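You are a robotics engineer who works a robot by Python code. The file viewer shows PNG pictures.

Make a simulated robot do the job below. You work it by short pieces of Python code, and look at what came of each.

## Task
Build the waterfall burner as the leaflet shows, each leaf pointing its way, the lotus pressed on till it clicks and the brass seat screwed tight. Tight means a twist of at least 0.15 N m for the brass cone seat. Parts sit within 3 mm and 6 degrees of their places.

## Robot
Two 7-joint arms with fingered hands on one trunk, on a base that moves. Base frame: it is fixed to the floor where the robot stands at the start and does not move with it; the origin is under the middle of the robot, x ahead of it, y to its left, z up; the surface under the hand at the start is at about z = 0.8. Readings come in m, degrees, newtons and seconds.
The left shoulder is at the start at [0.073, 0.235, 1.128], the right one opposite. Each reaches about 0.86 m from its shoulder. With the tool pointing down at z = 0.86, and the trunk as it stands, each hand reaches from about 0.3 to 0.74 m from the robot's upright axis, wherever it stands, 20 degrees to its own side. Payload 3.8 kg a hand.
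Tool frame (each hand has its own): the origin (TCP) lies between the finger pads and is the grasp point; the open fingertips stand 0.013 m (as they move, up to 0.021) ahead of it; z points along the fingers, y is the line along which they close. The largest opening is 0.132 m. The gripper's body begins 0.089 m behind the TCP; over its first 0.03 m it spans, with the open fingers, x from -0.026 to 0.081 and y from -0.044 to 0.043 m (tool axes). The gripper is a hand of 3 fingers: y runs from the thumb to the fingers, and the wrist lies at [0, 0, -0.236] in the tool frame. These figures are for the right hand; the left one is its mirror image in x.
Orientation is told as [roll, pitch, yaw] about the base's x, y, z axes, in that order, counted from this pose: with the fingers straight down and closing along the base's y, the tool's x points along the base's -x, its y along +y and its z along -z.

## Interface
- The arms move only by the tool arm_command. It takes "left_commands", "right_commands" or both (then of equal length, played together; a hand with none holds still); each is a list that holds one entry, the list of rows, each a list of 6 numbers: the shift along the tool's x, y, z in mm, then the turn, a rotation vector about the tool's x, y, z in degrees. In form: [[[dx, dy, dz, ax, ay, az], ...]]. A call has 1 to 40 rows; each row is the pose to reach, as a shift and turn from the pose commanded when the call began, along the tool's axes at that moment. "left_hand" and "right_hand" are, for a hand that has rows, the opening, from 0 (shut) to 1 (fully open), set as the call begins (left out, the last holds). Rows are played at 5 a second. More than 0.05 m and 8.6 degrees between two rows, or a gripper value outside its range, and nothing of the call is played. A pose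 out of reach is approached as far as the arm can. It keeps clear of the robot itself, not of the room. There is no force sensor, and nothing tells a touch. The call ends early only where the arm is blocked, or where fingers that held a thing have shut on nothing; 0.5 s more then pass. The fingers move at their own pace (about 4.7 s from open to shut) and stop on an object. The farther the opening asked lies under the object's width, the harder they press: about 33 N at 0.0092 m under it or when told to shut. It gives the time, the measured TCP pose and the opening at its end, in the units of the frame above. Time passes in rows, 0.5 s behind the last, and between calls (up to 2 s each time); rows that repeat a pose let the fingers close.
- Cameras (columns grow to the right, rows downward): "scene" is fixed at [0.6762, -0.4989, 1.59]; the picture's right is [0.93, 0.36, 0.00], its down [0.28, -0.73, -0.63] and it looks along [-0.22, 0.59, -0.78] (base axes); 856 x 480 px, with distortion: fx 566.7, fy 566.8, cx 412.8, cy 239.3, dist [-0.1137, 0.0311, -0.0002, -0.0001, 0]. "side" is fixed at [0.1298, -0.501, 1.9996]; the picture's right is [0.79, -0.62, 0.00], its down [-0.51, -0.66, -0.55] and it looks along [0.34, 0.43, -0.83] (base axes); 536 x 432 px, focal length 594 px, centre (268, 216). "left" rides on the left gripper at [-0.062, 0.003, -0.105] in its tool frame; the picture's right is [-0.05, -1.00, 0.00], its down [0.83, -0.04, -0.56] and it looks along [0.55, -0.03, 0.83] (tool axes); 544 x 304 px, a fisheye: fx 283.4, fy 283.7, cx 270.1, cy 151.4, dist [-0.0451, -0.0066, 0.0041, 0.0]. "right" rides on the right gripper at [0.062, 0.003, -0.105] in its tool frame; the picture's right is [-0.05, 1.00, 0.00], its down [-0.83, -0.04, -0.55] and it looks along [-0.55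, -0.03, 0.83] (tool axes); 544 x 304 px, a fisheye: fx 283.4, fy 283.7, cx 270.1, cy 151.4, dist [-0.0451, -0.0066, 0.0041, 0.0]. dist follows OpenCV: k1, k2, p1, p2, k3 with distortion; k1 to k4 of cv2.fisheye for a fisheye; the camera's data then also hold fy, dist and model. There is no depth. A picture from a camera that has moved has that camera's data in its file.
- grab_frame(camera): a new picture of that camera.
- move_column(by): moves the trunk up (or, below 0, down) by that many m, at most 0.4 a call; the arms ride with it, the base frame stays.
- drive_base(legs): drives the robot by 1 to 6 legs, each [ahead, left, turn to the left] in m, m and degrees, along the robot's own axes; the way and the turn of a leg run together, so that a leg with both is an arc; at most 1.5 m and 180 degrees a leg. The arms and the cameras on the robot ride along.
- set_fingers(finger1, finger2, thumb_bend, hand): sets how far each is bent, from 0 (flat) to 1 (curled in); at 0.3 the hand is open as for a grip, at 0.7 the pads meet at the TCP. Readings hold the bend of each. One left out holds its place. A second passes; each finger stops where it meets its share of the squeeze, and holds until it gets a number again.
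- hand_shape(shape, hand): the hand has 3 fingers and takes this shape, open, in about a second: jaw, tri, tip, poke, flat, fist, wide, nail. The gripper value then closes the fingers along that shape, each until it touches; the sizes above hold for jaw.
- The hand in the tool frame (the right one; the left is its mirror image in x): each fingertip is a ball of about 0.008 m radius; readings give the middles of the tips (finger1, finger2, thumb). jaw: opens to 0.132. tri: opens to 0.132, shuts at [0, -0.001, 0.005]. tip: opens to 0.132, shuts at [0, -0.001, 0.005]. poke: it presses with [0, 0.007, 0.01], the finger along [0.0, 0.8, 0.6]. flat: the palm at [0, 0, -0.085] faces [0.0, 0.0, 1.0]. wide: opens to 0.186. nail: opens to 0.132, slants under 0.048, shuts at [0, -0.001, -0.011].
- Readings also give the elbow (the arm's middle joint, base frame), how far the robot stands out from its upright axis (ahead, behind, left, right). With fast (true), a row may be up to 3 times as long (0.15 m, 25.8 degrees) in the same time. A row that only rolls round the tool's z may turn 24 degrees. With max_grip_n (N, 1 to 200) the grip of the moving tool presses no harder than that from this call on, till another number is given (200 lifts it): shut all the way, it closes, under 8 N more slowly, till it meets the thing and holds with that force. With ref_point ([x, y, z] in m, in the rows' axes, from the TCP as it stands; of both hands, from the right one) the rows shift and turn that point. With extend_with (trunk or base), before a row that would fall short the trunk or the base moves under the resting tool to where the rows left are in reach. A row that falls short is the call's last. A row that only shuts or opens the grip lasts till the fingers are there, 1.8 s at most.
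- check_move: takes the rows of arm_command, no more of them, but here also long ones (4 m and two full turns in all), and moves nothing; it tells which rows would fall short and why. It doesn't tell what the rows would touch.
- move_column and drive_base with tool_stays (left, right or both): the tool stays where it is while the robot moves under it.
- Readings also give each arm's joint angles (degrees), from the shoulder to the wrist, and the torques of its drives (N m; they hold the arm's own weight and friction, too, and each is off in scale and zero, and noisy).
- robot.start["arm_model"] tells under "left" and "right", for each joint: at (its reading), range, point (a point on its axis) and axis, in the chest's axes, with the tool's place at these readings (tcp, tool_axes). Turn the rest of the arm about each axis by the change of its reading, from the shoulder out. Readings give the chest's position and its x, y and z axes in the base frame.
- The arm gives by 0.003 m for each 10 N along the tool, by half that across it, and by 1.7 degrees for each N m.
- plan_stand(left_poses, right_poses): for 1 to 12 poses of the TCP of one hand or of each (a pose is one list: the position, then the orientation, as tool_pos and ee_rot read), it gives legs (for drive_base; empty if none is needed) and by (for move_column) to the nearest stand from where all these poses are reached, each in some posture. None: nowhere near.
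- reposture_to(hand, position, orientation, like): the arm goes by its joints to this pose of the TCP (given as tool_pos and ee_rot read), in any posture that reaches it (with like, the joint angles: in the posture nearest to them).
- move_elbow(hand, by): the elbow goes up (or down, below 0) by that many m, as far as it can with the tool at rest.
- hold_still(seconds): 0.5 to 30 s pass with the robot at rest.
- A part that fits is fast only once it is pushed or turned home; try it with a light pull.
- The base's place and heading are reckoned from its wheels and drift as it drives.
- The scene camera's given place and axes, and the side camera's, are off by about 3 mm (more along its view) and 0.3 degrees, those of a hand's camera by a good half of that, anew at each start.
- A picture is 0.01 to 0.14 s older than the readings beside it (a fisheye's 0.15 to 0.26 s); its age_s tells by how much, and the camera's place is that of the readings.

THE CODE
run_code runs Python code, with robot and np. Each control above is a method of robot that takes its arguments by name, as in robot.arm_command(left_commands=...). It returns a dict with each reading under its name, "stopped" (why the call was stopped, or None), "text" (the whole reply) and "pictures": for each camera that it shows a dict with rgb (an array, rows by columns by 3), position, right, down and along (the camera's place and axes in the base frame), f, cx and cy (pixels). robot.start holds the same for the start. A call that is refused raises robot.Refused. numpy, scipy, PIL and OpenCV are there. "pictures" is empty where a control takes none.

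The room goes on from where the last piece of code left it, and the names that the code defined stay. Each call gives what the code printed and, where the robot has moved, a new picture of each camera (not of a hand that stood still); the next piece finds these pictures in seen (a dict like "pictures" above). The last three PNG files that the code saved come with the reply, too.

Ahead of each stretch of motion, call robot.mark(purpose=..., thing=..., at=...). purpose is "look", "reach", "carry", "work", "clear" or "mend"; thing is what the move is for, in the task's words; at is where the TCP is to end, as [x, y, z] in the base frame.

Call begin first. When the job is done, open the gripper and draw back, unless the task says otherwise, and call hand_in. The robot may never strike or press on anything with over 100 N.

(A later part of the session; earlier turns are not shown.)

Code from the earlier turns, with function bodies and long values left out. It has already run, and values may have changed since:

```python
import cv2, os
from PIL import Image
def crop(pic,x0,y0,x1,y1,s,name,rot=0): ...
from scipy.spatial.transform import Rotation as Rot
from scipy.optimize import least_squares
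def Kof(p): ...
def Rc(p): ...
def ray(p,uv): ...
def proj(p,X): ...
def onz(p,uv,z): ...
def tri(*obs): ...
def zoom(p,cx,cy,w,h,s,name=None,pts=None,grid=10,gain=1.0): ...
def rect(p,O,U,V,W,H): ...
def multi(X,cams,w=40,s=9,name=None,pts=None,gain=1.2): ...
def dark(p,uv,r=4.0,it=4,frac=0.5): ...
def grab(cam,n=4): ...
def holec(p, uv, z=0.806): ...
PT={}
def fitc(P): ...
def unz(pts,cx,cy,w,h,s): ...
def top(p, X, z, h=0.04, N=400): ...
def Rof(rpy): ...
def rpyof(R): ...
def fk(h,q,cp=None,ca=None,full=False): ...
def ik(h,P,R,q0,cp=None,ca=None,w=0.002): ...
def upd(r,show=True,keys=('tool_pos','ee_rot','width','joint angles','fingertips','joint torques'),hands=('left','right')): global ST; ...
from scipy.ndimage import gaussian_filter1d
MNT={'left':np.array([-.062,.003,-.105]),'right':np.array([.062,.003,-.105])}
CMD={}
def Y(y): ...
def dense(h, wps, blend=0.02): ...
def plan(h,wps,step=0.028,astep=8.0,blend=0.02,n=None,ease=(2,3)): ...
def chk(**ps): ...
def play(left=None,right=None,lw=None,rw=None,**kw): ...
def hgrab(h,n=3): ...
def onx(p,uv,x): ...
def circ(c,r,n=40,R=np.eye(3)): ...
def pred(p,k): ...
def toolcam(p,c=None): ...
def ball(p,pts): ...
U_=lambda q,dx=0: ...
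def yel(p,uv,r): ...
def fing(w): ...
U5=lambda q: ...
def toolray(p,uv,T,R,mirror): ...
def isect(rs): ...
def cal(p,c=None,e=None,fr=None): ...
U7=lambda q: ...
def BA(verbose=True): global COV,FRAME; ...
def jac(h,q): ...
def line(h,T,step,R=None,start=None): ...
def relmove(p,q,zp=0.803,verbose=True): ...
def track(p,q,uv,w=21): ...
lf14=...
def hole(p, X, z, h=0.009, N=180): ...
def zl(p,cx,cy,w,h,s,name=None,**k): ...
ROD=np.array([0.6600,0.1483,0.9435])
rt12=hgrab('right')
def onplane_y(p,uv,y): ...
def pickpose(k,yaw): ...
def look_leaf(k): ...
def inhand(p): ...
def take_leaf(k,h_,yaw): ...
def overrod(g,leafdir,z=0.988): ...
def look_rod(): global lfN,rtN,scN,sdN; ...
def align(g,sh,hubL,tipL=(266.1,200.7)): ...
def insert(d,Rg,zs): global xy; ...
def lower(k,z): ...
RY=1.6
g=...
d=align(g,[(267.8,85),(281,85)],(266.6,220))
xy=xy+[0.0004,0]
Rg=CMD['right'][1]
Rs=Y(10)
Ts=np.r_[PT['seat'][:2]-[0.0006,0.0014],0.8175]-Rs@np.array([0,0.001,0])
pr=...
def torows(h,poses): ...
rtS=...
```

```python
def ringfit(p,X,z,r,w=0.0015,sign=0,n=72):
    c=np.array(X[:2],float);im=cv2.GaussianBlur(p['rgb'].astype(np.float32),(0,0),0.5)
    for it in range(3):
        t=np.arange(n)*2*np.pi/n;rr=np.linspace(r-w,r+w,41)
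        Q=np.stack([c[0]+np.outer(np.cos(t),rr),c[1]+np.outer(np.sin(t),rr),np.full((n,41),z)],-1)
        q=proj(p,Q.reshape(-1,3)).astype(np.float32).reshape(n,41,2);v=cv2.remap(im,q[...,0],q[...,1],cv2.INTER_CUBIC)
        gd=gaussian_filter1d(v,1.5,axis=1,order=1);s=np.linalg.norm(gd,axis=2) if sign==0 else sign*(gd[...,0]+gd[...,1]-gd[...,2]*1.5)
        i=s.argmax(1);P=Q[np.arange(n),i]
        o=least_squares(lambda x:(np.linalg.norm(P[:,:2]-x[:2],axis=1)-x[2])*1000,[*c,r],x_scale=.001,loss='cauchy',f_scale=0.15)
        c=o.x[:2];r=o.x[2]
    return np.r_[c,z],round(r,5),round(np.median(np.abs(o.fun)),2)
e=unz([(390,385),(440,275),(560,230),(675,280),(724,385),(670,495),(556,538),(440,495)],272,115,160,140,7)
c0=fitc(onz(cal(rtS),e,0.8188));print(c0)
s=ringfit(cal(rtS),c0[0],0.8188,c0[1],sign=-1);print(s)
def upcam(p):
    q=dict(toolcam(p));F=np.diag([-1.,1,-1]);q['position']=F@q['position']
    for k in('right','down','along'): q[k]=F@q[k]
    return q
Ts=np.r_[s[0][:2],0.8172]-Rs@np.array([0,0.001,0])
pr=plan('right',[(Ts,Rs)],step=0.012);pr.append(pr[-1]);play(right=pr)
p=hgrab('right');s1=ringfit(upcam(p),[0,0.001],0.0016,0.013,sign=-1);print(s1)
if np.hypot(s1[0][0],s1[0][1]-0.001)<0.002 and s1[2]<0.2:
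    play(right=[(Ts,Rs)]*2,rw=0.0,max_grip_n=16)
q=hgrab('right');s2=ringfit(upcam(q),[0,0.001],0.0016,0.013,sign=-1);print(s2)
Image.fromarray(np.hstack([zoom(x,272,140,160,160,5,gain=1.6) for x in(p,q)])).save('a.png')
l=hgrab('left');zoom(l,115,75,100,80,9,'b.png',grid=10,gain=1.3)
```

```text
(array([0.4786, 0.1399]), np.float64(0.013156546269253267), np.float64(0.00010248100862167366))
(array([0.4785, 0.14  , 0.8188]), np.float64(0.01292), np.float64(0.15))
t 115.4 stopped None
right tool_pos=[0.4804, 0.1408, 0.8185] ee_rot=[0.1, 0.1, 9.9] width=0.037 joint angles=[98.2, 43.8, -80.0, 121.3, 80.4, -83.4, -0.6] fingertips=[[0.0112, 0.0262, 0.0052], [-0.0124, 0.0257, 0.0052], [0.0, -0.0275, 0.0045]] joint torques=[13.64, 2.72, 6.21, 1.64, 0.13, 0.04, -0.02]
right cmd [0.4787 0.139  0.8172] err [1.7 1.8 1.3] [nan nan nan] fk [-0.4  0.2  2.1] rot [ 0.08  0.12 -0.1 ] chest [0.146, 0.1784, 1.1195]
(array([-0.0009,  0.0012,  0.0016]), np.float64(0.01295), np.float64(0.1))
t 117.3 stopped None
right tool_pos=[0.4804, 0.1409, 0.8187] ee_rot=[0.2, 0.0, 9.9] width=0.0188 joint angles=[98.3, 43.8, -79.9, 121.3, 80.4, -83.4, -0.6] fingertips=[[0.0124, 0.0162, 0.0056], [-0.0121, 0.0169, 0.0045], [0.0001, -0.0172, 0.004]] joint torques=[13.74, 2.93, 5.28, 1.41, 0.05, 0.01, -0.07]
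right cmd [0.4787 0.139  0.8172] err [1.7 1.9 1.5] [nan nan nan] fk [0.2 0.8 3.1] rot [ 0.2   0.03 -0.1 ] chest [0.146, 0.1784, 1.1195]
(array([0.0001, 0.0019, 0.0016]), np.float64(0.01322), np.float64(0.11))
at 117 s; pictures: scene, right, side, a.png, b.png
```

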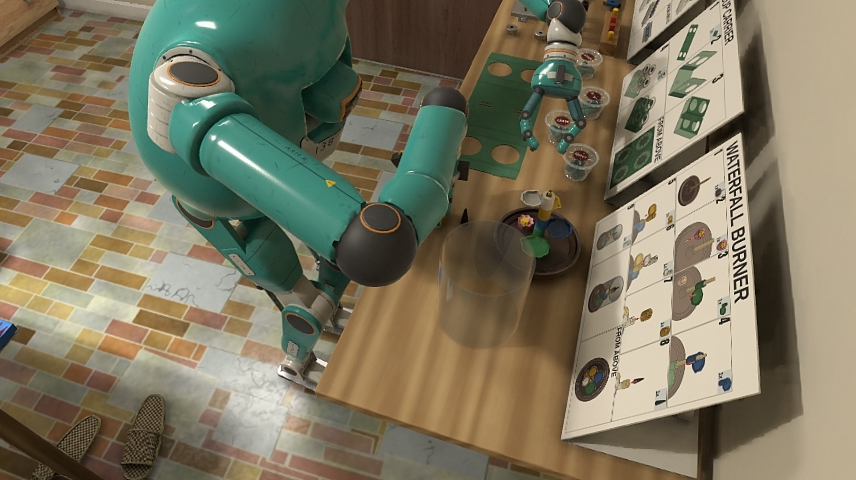

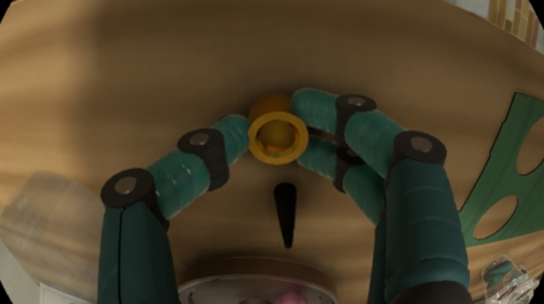

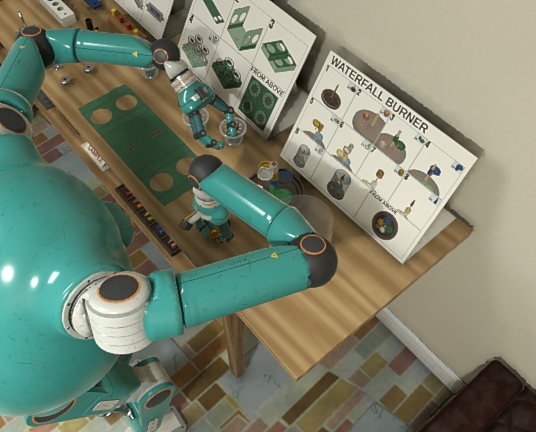

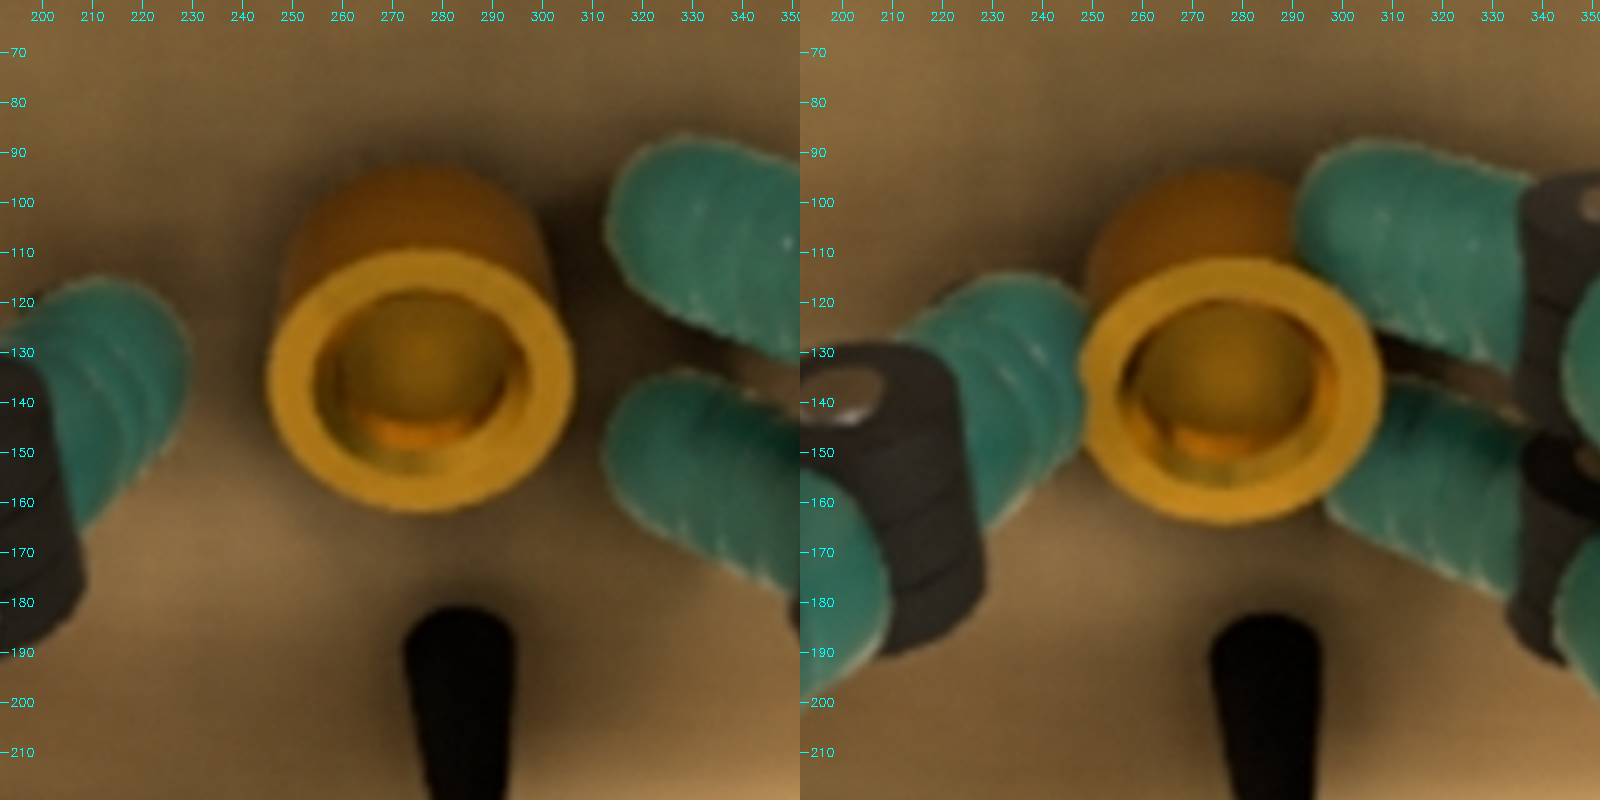

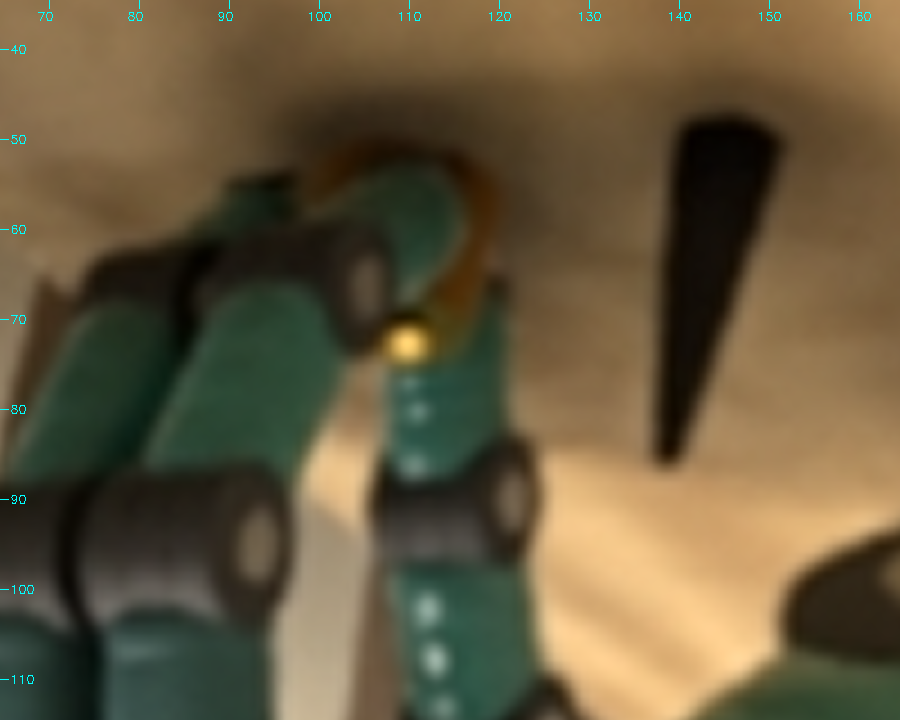

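```python
F_=np.diag([-1.,1,-1])
T,R=CMD['right'];Rg=Y(136);RODR=np.array([0.6606,0.1463]);Tg=np.r_[RODR,0.977]-Rg@F_@np.r_[s2[0][:2],0]
pr=plan('right',[(T+[0,0,0.06],R),([0.52,0.141,0.975],Y(65)),([0.62,0.146,0.987],Y(118)),(Tg,Rg)],blend=0.022);pr.append(pr[-1])
if 'every row is in reach' in chk(right=pr)['text']:
    robot.mark(purpose='carry',thing='brass seat',at=Tg.tolist())
    r=play(right=pr)
rtN=hgrab('right');lfN=hgrab('left');scN=grab('scene');sdN=grab('side')
zoom(rtN,272,100,200,200,5,'a.png',gain=1.6,grid=10)
Image.fromarray(np.hstack([zoom(lfN,268,215,80,80,8,grid=10),multi(ROD+[0,0,0.02],[cal(scN),cal(sdN)],64,10)])).save('b.png')
s3=ringfit(upcam(rtN),[0,0.001],0.0016,0.013,sign=-1);print(s3)
zoom(lf14,273,62,160,90,9,'c.png',gain=1.8,grid=10)
```

```text
{'right': 22} every row is in reach
right fingertips at the last pose, as now bent (base frame): [[0.66, 0.129, 0.973], [0.642, 0.145, 0.973], [0.675, 0.161, 0.974]]
t 122.0 stopped None
right tool_pos=[0.6634, 0.1498, 0.9785] ee_rot=[0.1, -0.1, 135.8] width=0.0181 joint angles=[111.7, 37.8, -66.4, 77.5, 93.3, -99.3, -161.2] fingertips=[[0.0124, 0.0162, 0.0056], [-0.0121, 0.0169, 0.0045], [0.0002, -0.0162, 0.0041]] joint torques=[18.41, 4.14, 6.12, 0.13, 0.1, 0.0, 0.01]
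right cmd [0.6619 0.1476 0.977 ] err [1.5 2.2 1.5] [nan nan nan] fk [0.4 0.8 0.9] rot [-0.    0.14 -0.2 ] chest [0.146, 0.1785, 1.1198]
(array([0.    , 0.0022, 0.0016]), np.float64(0.01321), np.float64(0.1))
at 122 s; pictures: scene, right, side, a.png, b.png, c.png
```

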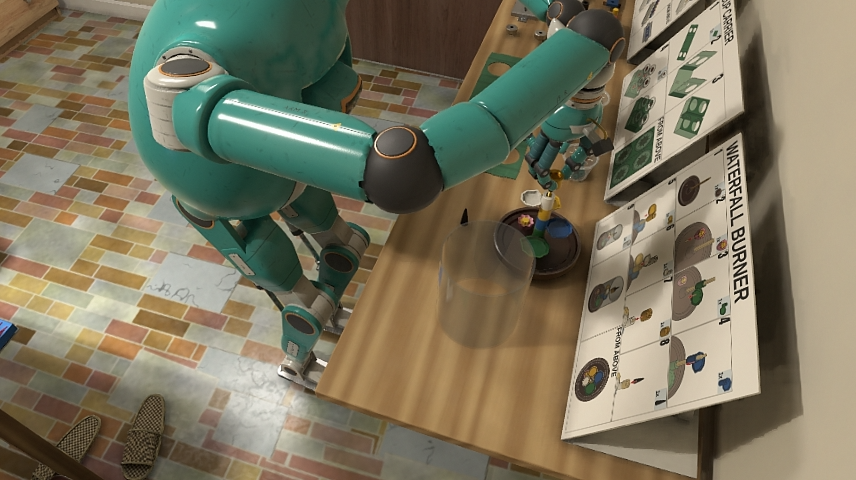

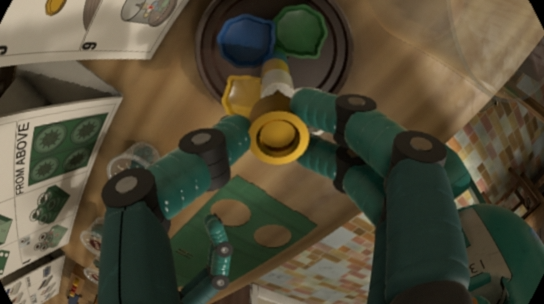

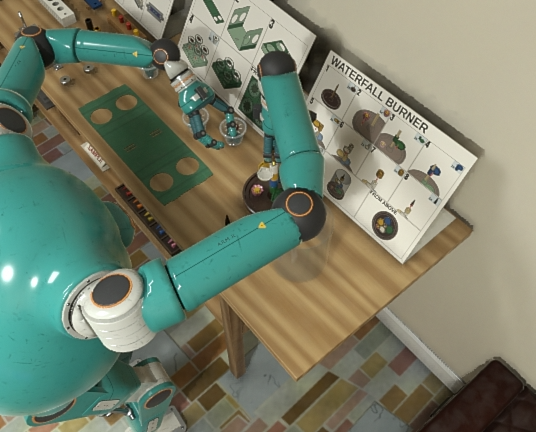

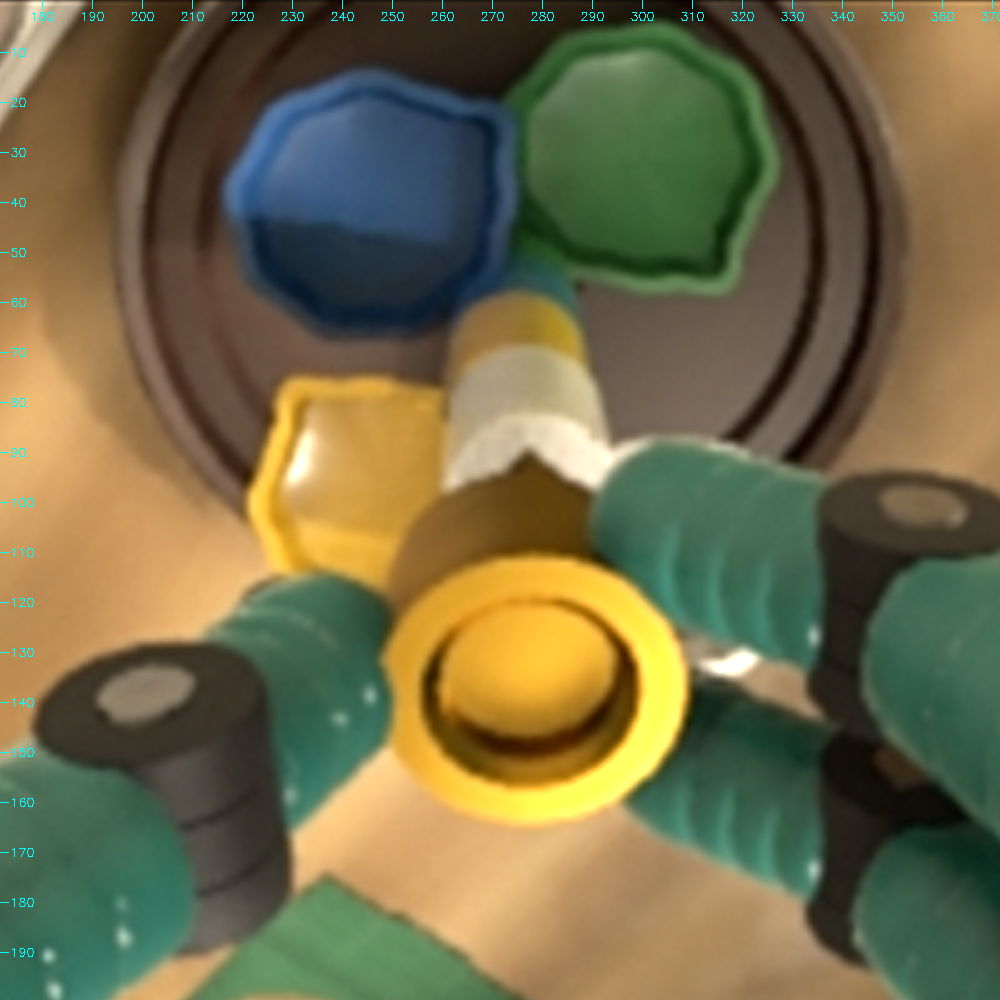

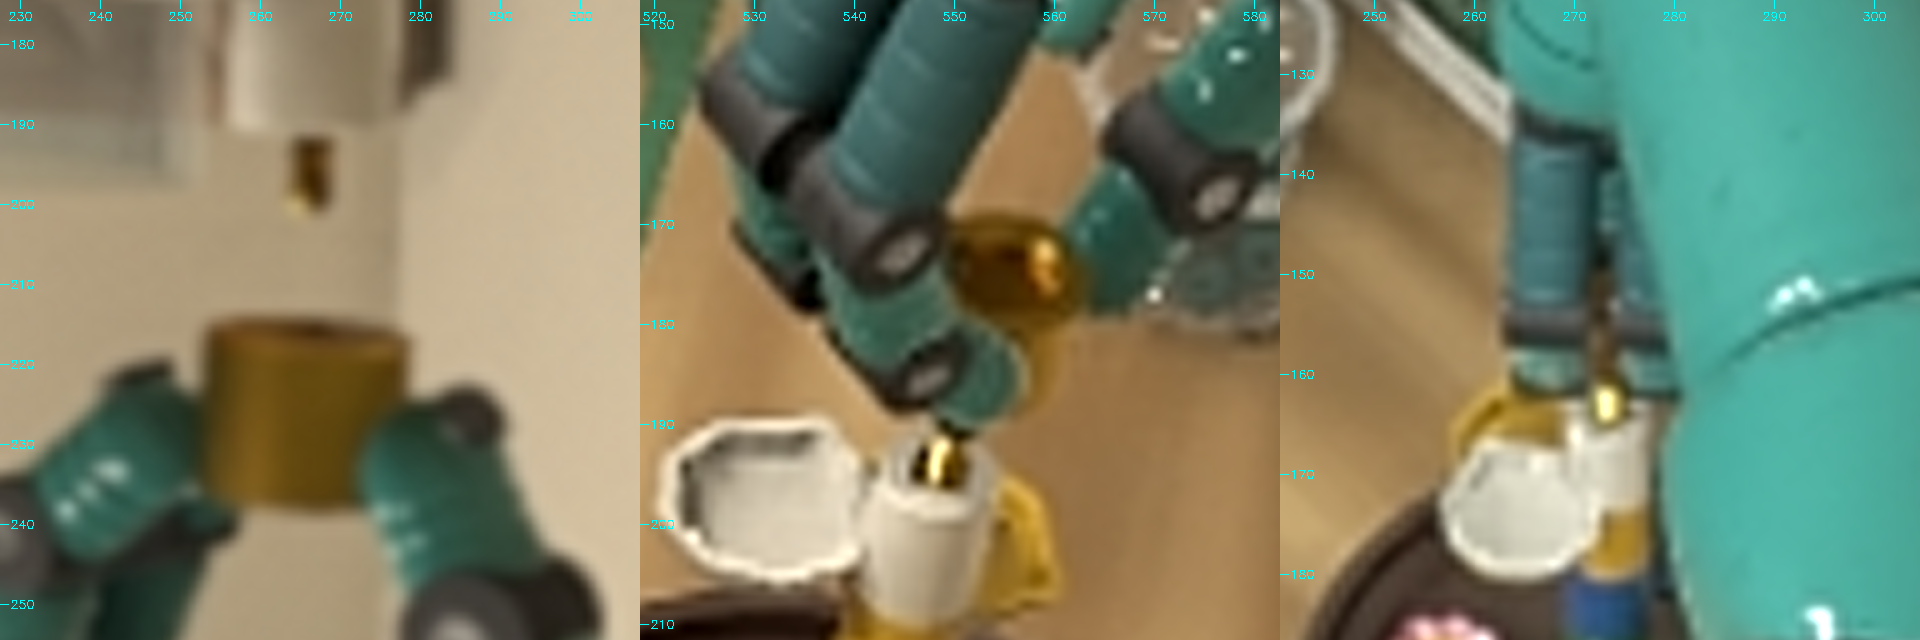

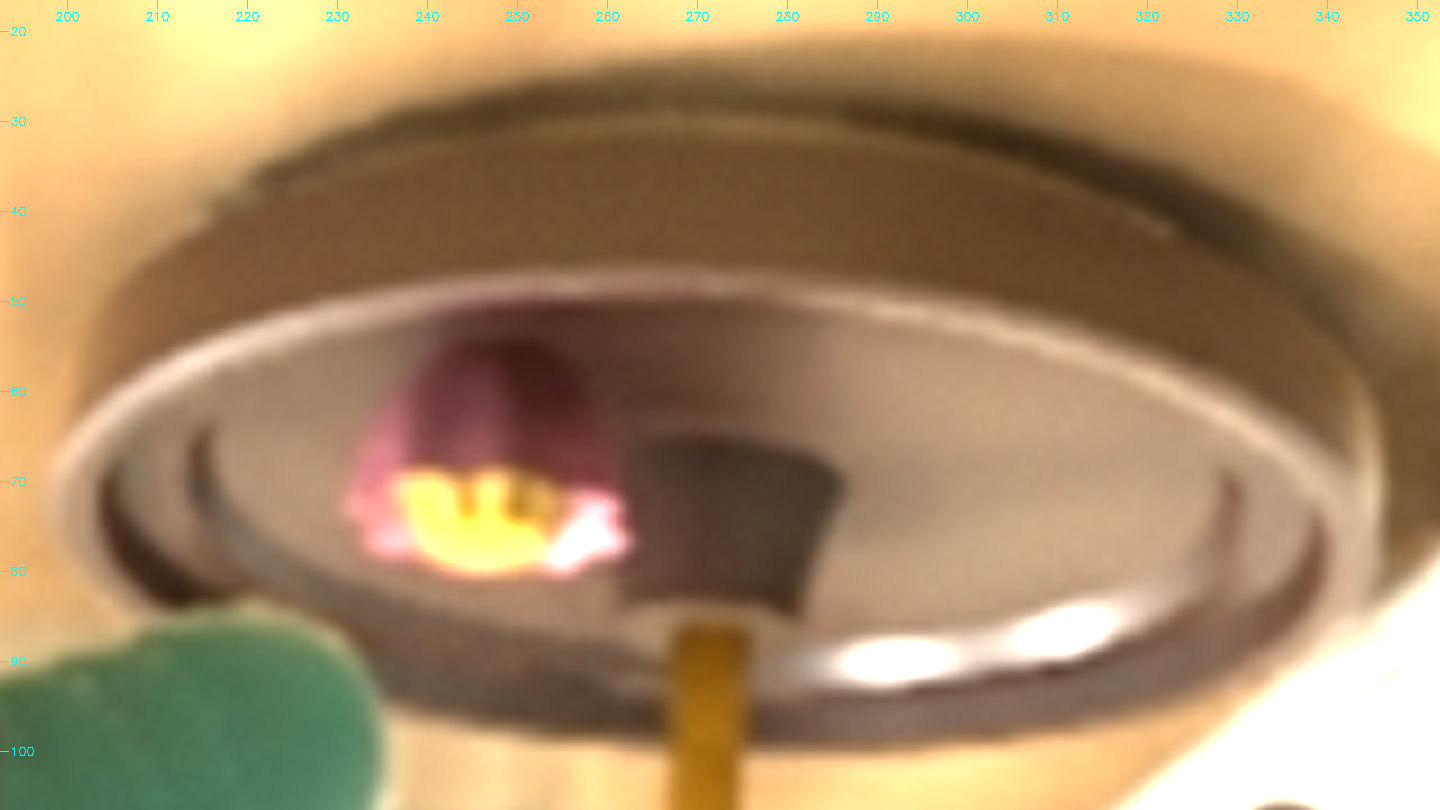

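```python
T,R=CMD['right'];c=cal(rtN);cl=cal(lfN);f=(R@F_)[:,0];s=(R@F_)[:,1]
seat=T+R@F_@s3[0];rod=onz(c,(277.3,88.6),0.9340)+f*0.0060;rod2=onz(c,(277.1,82.1),0.9340)+f*0.0098
dR=((rod+rod2)/2-seat)[:2];dL=(onplane_y(cl,(266.1,200.7),.148)-onplane_y(cl,(265.8,216),.148))[0]
print(seat,rod,rod2,dR*1000,dL*1000)
v=np.array([0.659,0.148])-cl['position'][:2];n=np.array([1,-v[0]/v[1]])
d=np.linalg.lstsq(np.array([f[:2]/.8,s[:2]/.3,n/.35]),np.array([f[:2]@dR/.8,s[:2]@dR/.3,dL/.35]),rcond=None)[0];print(d*1000)
UL=lambda q:unz(q,273,62,160,90,9)
outer=UL([(45,490),(100,400),(250,325),(450,280),(650,264),(900,282),(1100,335),(1280,425),(1375,550),(1330,640),(1200,700),(1000,742),(800,757),(600,745),(420,715),(120,603)])
inner=UL([(97,500),(130,432),(260,355),(450,310),(650,297),(900,315),(1100,365),(1260,448),(1330,545),(1290,625),(1180,685),(1000,725),(800,742)])
for z in(.820,.823,.826): print(z,fitc(onz(cl,outer,z)),fitc(onz(cl,inner,z)))
c12=cal(rt12)
rr=np.arange(0.05,0.082,0.0005)
for z in(.815,):
    cc=ringfit(c12,[0.6575,0.1463],0.820,0.076,0.002);print(cc)
    zoom(rt12,272,55,170,110,8,'a.png',gain=2.2,pts=proj(c12,np.vstack([circ(np.r_[cc[0][:2],zz],r_) for zz,r_ in((.820,.076),(.820,.070),(.815,.061))])))
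```

```text
[0.6604 0.146  0.9786] [0.6596 0.146  0.934 ] [0.6596 0.1459 0.934 ] [-0.7751 -0.082 ] -0.33173873927716535
[-0.4088 -0.3151]
0.82 (array([0.6605, 0.1423]), np.float64(0.07693924485426737), np.float64(0.0008257671157733934)) (array([0.6601, 0.1425]), np.float64(0.07104112400205159), np.float64(0.00045123082242868034))
0.823 (array([0.6589, 0.1501]), np.float64(0.07475234922893312), np.float64(0.0008022957846413087)) (array([0.6586, 0.1503]), np.float64(0.0690218746112749), np.float64(0.0004384051869099887))
0.826 (array([0.6573, 0.1579]), np.float64(0.07256545360360321), np.float64(0.0007788244535092315)) (array([0.657 , 0.1581]), np.float64(0.0670026252205032), np.float64(0.0004255795513913017))
(array([0.6586, 0.1457, 0.82  ]), np.float64(0.07536), np.float64(0.6))
at 122 s; pictures: a.png
```

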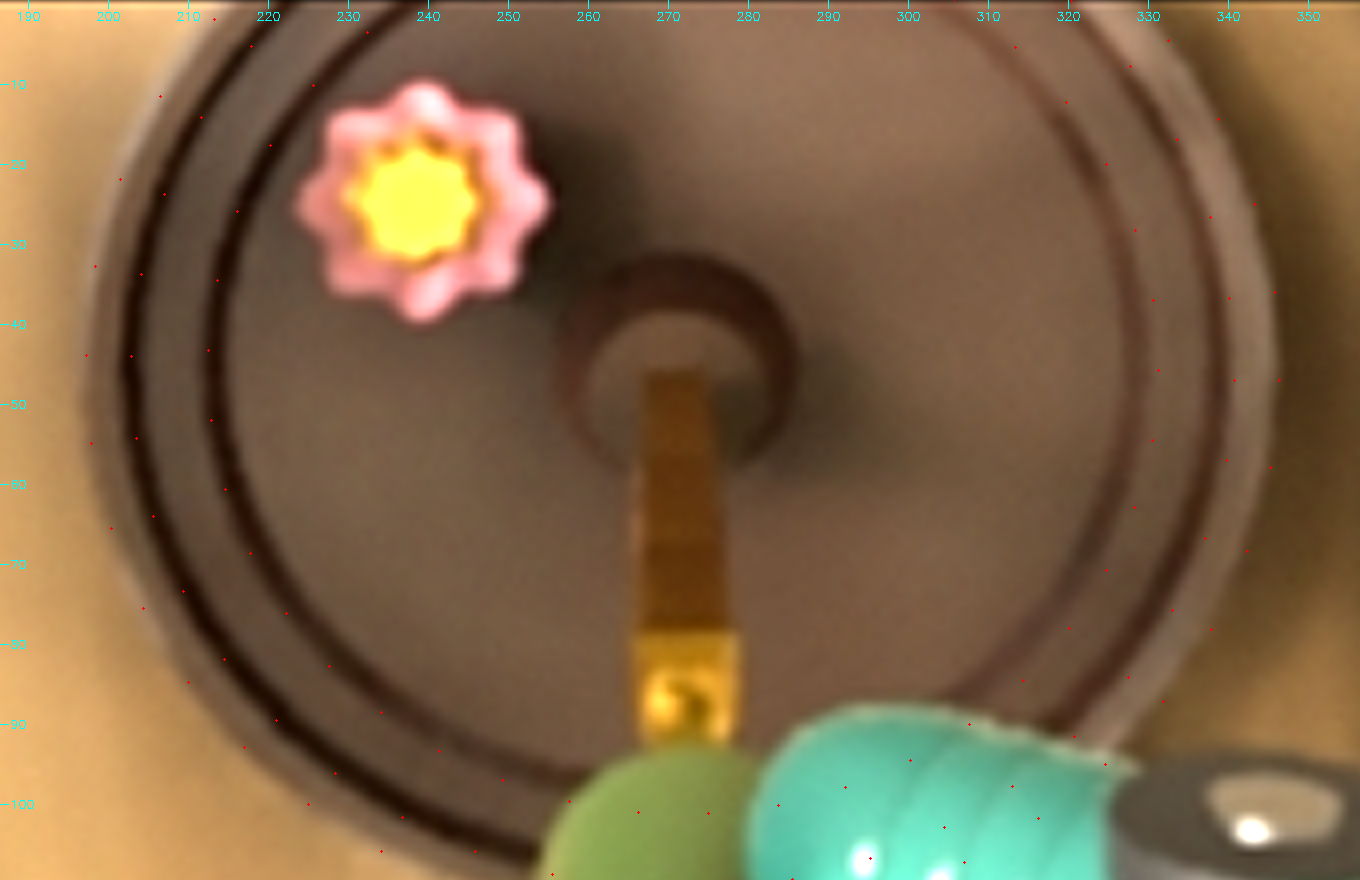

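```python
xy=T[:2]+d
r=play(right=[(np.r_[xy,z],R) for z in(.973,.968,.964,.962,.9605,.959,.9575,.9575)])
def side(name='b.png',cy=200):
    global lfN
    lfN=hgrab('left');zoom(lfN,268,cy,70,60,14,name,grid=5,gain=1.2)
side();p=hgrab('right');print(ringfit(upcam(p),[0,0.001],0.0016,0.013,sign=-1))
```

```text
t 123.8 stopped None
right tool_pos=[0.6613, 0.1477, 0.9597] ee_rot=[0.0, -0.1, 135.8] width=0.0181 joint angles=[109.8, 37.8, -66.8, 78.9, 92.0, -97.8, -160.6] fingertips=[[0.0124, 0.0162, 0.0056], [-0.0121, 0.0169, 0.0045], [0.0002, -0.0162, 0.0041]] joint torques=[16.74, 4.02, 5.73, 0.31, 0.1, 0.12, -0.07]
right cmd [0.6615 0.1473 0.9575] err [-0.2  0.4  2.2] [nan nan nan] fk [-0.8  1.2  1.7] rot [ 0.07  0.07 -0.2 ] chest [0.1459, 0.1784, 1.1198]
(array([0.    , 0.0022, 0.0016]), np.float64(0.0132), np.float64(0.08))
at 124 s; pictures: scene, right, side, b.png
```

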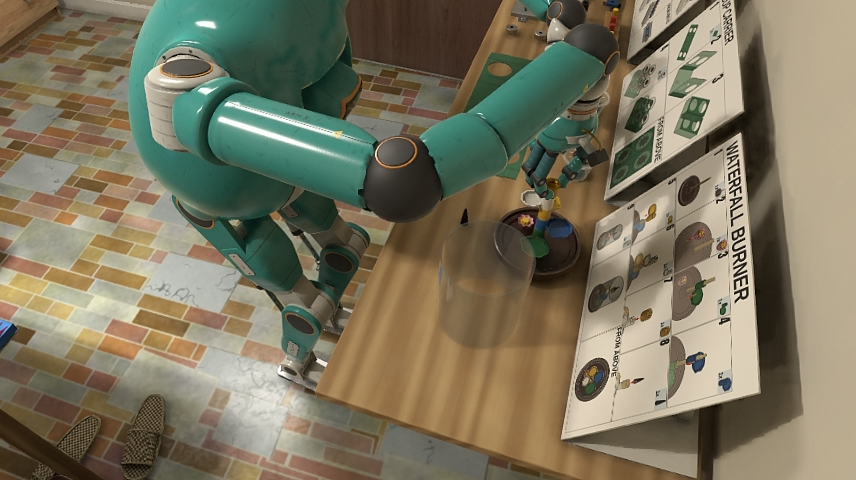

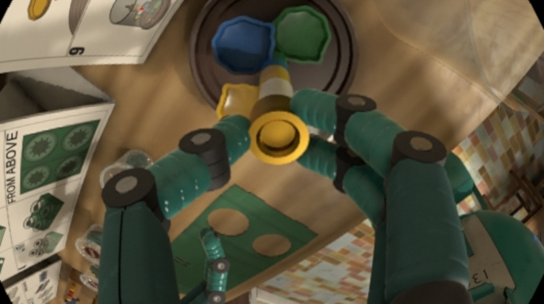

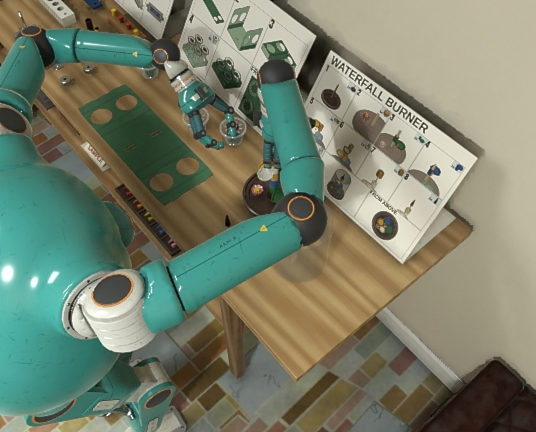

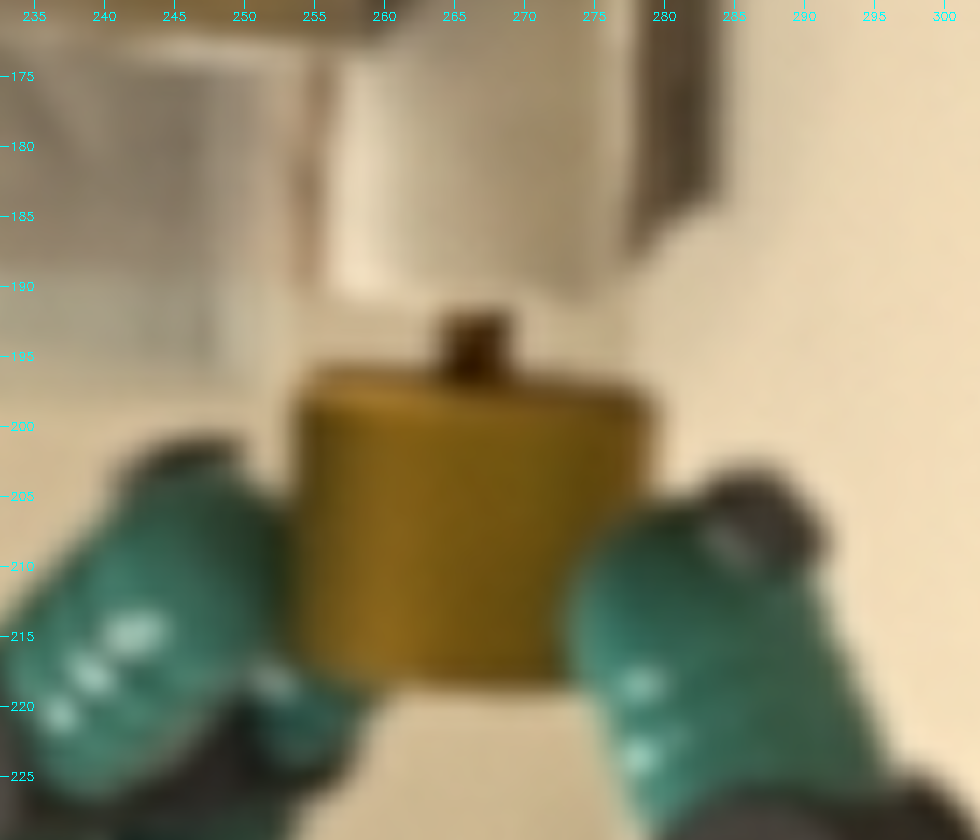

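```python
wH=0.05;tipT=np.array([0,-(wH/2+.009),.004]);tipF=np.array([-.012,wH/2+.008,.005]);DC=np.array([0.6592,0.1475])
def holdpose(yaw,pitch,zr):
    ro=least_squares(lambda a:[(Rof([0,pitch,yaw])@Rot.from_rotvec([0,0,a[0]]).as_matrix()@(tipT-tipF))[2]-0.001],[0.]).x[0]
    R=Rof([0,pitch,yaw])@Rot.from_rotvec([0,0,ro]).as_matrix();a=R@tipT;b=R@tipF
    u=np.array([np.cos(np.radians(yaw)),np.sin(np.radians(yaw))])
    P=least_squares(lambda p:[np.linalg.norm(p+q[:2]-DC)-0.0725 for q in(a,b)],DC+0.065*u,x_scale=.01).x
    return np.r_[P,zr+0.008-b[2]],R,np.degrees(ro)
TH,RH,ro=holdpose(103,55,0.821);print(TH,ro,TH+RH@tipT,TH+RH@tipF,TH+RH@(tipF*[-1,1,1]),TH+RH@MNT['left'],TH+RH@[-.026,-.044,-.1])
pl=plan('left',[(TH+[-0.002,0.008,0.035],RH),(TH+[0,0,0.004],RH)],step=0.016,blend=0.015);pl.append(pl[-1])
if 'every row is in reach' in chk(left=pl)['text']:
    print(np.array([p+R_@MNT['left'] for p,R_ in pl]))
```

```text
[0.6448 0.2101 0.837 ] -9.716067134117933 [0.6774 0.2177 0.83  ] [0.6112 0.2019 0.829 ] [0.6182 0.1895 0.8484] [0.6045 0.3248 0.8476] [0.6601 0.3172 0.8673]
{'left': 11} every row is in reach
left fingertips at the last pose, as now bent (base frame): [[0.62, 0.204, 0.831], [0.627, 0.192, 0.851], [0.671, 0.215, 0.835]]
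[[0.606  0.413  0.9224]
 [0.6056 0.403  0.9173]
 [0.6049 0.3879 0.9096]
 [0.6043 0.3728 0.902 ]
 [0.6036 0.3575 0.8945]
 [0.603  0.3422 0.8867]
 [0.6031 0.3312 0.8746]
 [0.6038 0.3278 0.8631]
 [0.6043 0.3258 0.8554]
 [0.6045 0.3248 0.8516]
 [0.6045 0.3248 0.8516]]
at 124 s; pictures: scene, side
```

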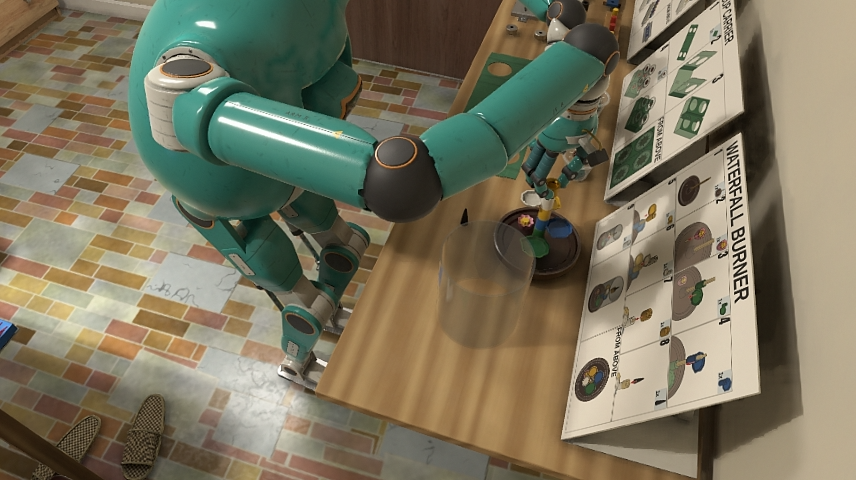

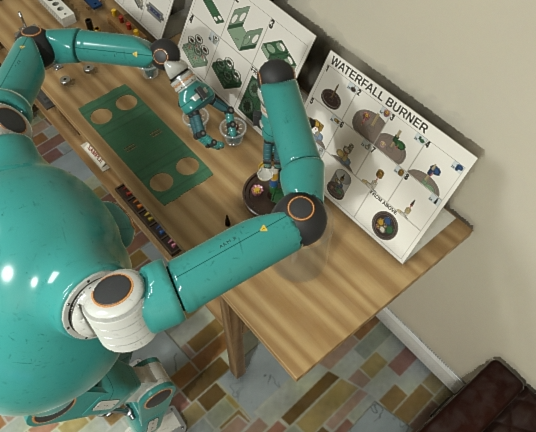

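```python
robot.mark(purpose='reach',thing='burner dish',at=TH.tolist())
r=play(left=pl,lw=wH/0.132)
lfH=hgrab('left');scN=grab('scene');sdN=grab('side');rtH=hgrab('right')
zoom(lfH,272,152,544,304,3,'a.png',grid=20,gain=1.3,pts=proj(cal(lfH),circ(np.r_[DC,0.821],0.075,60)))
multi(TH,[cal(scN),cal(sdN)],90,9,'b.png',gain=1.5)
```

```text
t 126.2 stopped None
left tool_pos=[0.6459, 0.211, 0.8409] ee_rot=[13.5, 53.9, 119.7] width=0.0497 joint angles=[67.7, 57.9, -54.7, 101.4, -80.2, 37.4, 61.6] fingertips=[[-0.0117, 0.0342, 0.0057], [0.0117, 0.0335, 0.0049], [0.0004, -0.035, 0.0041]] joint torques=[10.43, 8.61, 5.61, 2.28, 0.35, -0.99, -0.05]
left cmd [0.6448 0.2101 0.841 ] err [ 1.1  0.9 -0.1] [nan nan nan] fk [ 0.5 -0.2  0.7] rot [-0.03 -0.05  0.12] chest [0.1459, 0.1784, 1.1198]
at 126 s; pictures: scene, left, side, a.png, b.png
```

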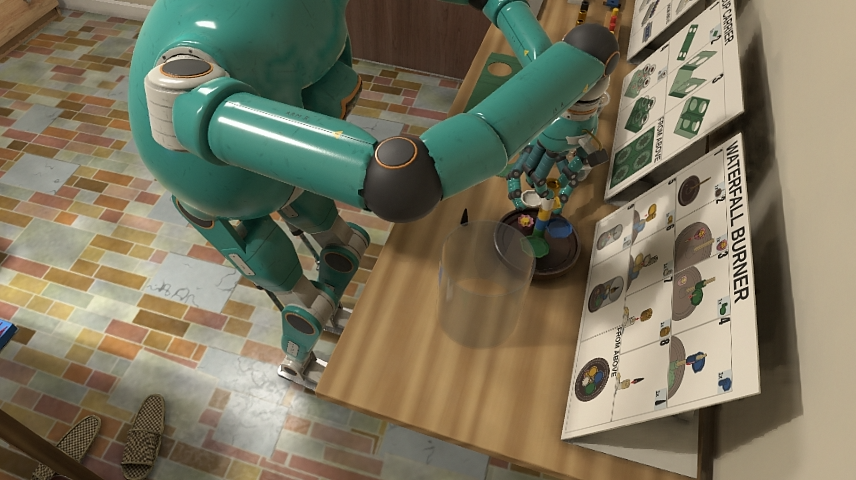

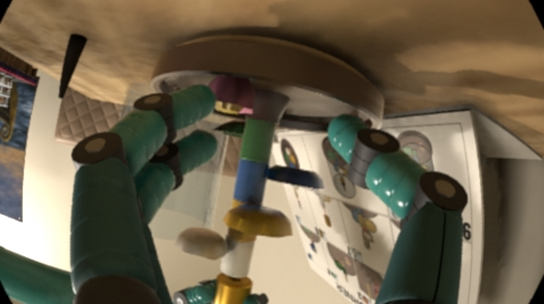

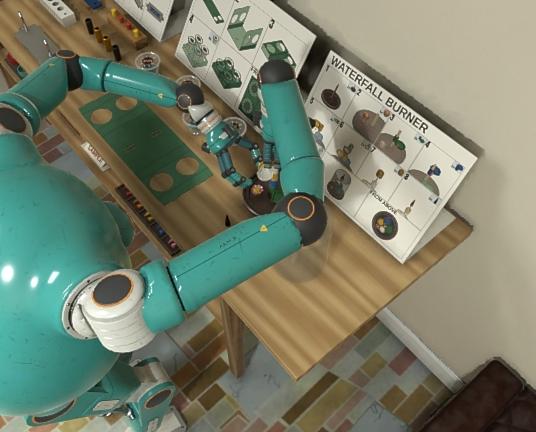

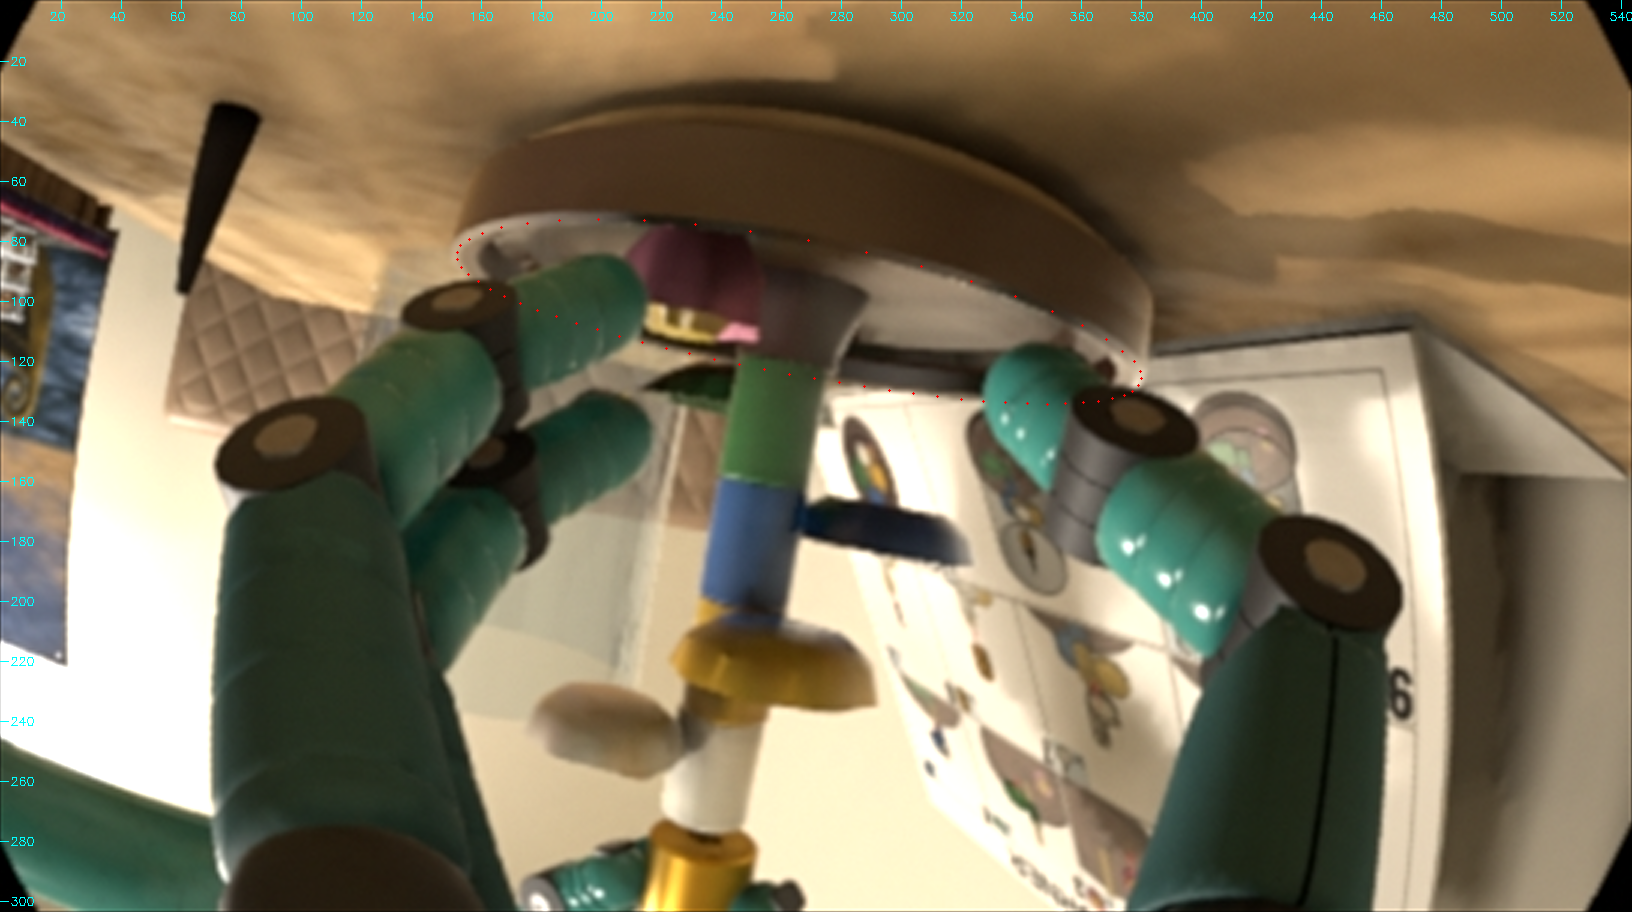

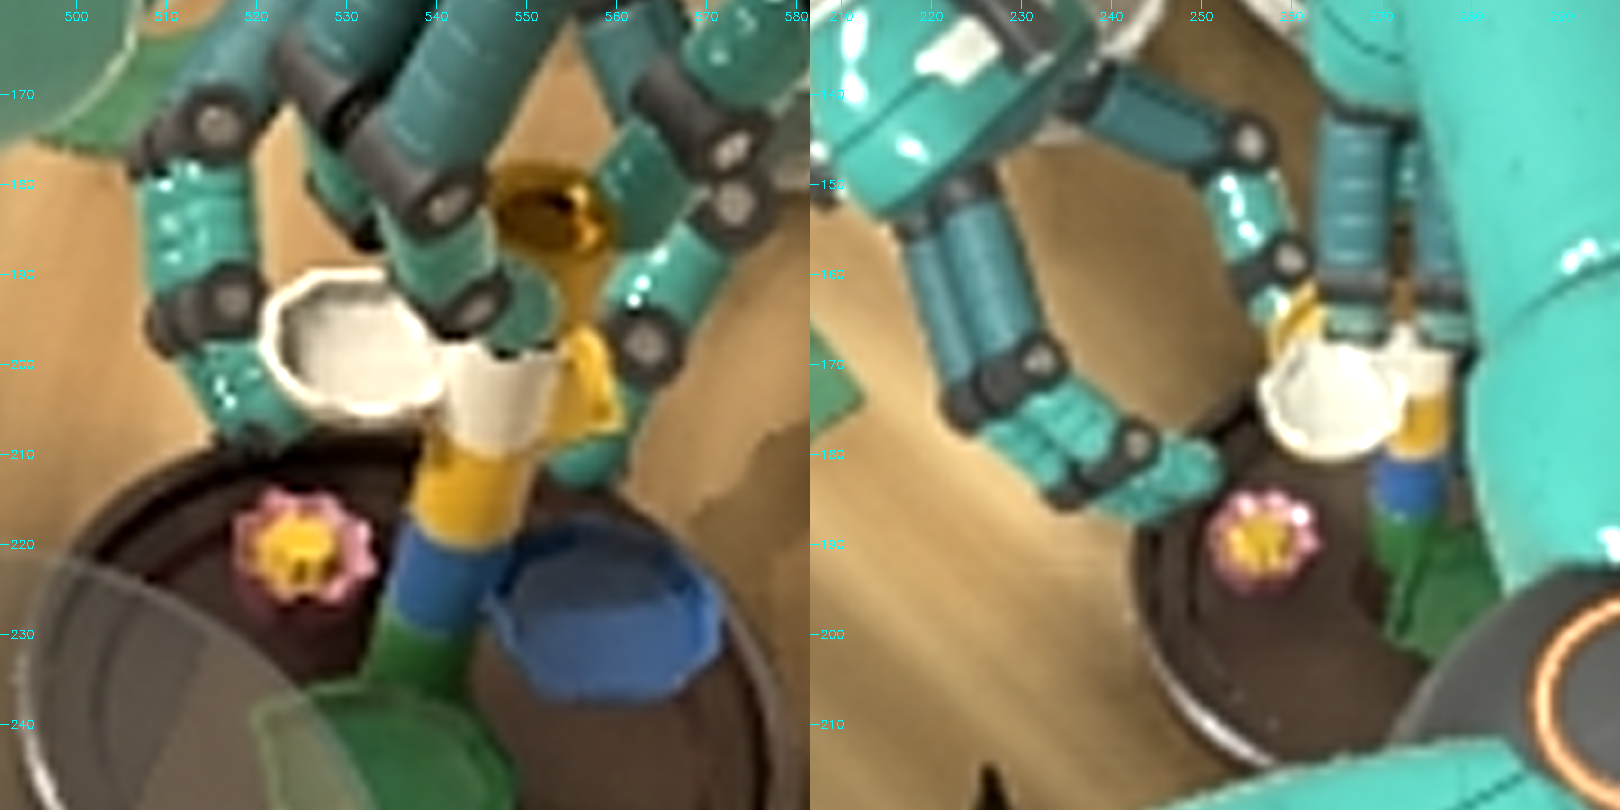

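```python
TH2=TH+[-0.0003,-0.0015,-0.006]
robot.mark(purpose='work',thing='burner dish',at=TH2.tolist())
pl=line('left',TH2,0.002);pl.append(pl[-1]);T,R=CMD['right']
pr=[(T+[0,0,-0.0015*min(1,(i+1)/5)],R) for i in range(len(pl))]
r=play(left=pl,right=pr)
lfH2=hgrab('left');rtH2=hgrab('right')
zoom(lfH2,272,152,544,304,3,'a.png',grid=20,gain=1.3)
print(track(rtH,rtH2,[(278,137),(245,45),(303,40)],31))
print(ringfit(upcam(rtH2),[0,0.001],0.0016,0.013,sign=-1))
zoom(lfH2,233,280,64,48,14,'b.png',grid=5)
for rows,kw in(([[0,0,0.1*i,0,0,20*i] for i in range(1,17)],dict(ref_point=[0,0.0022,0])),([[0,0,0,0,0,20*i] for i in range(1,17)],dict(ref_point=[0,0.0022,0]))):
    try: print(robot.check_move(right_commands=[rows],**kw)['text'])
    except Exception as e: print('refused',e)
```

```text
t 127.7 stopped None
left tool_pos=[0.6465, 0.2077, 0.8368] ee_rot=[12.4, 54.5, 118.9] width=0.0496 joint angles=[67.2, 57.3, -54.9, 101.3, -80.9, 36.4, 61.0] fingertips=[[-0.0117, 0.0342, 0.0057], [0.0117, 0.0335, 0.0049], [0.0002, -0.033, 0.0045]] joint torques=[5.54, 8.2, 0.15, 0.03, -0.41, 1.16, 0.34]
right tool_pos=[0.6618, 0.1476, 0.9559] ee_rot=[0.1, 0.0, 135.8] width=0.0189 joint angles=[109.6, 37.7, -67.0, 78.7, 91.8, -97.6, -160.8] fingertips=[[0.0122, 0.0154, 0.0051], [-0.0118, 0.0167, 0.0042], [-0.0003, -0.0171, 0.0045]] joint torques=[17.58, 3.77, 6.28, -0.54, 0.06, 0.31, -0.05]
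left cmd [0.6445 0.2086 0.831 ] err [ 2.  -0.9  5.8] [nan nan nan] fk [ 0.3 -2.3  6.6] rot [-0.24 -0.91  0.21] chest [0.1455, 0.1787, 1.1207]
right cmd [0.6615 0.1473 0.956 ] err [ 0.3  0.3 -0.1] [nan nan nan] fk [0.2 0.7 0.2] rot [-0.07  0.07 -0.2 ] chest [0.1455, 0.1787, 1.1207]
[[-0.1795 -0.1015]
 [ 1.2046  1.6255]
 [ 0.0243  1.5215]]
(array([0.0002, 0.0016, 0.0016]), np.float64(0.01311), np.float64(0.17))
every row is in reach
right fingertips at the last pose, as now bent (base frame): [[0.672, 0.133, 0.95], [0.648, 0.133, 0.951], [0.662, 0.166, 0.951]]
every row is in reach
right fingertips at the last pose, as now bent (base frame): [[0.672, 0.133, 0.952], [0.648, 0.133, 0.953], [0.662, 0.166, 0.953]]
at 128 s; pictures: scene, left, side, a.png, b.png
```

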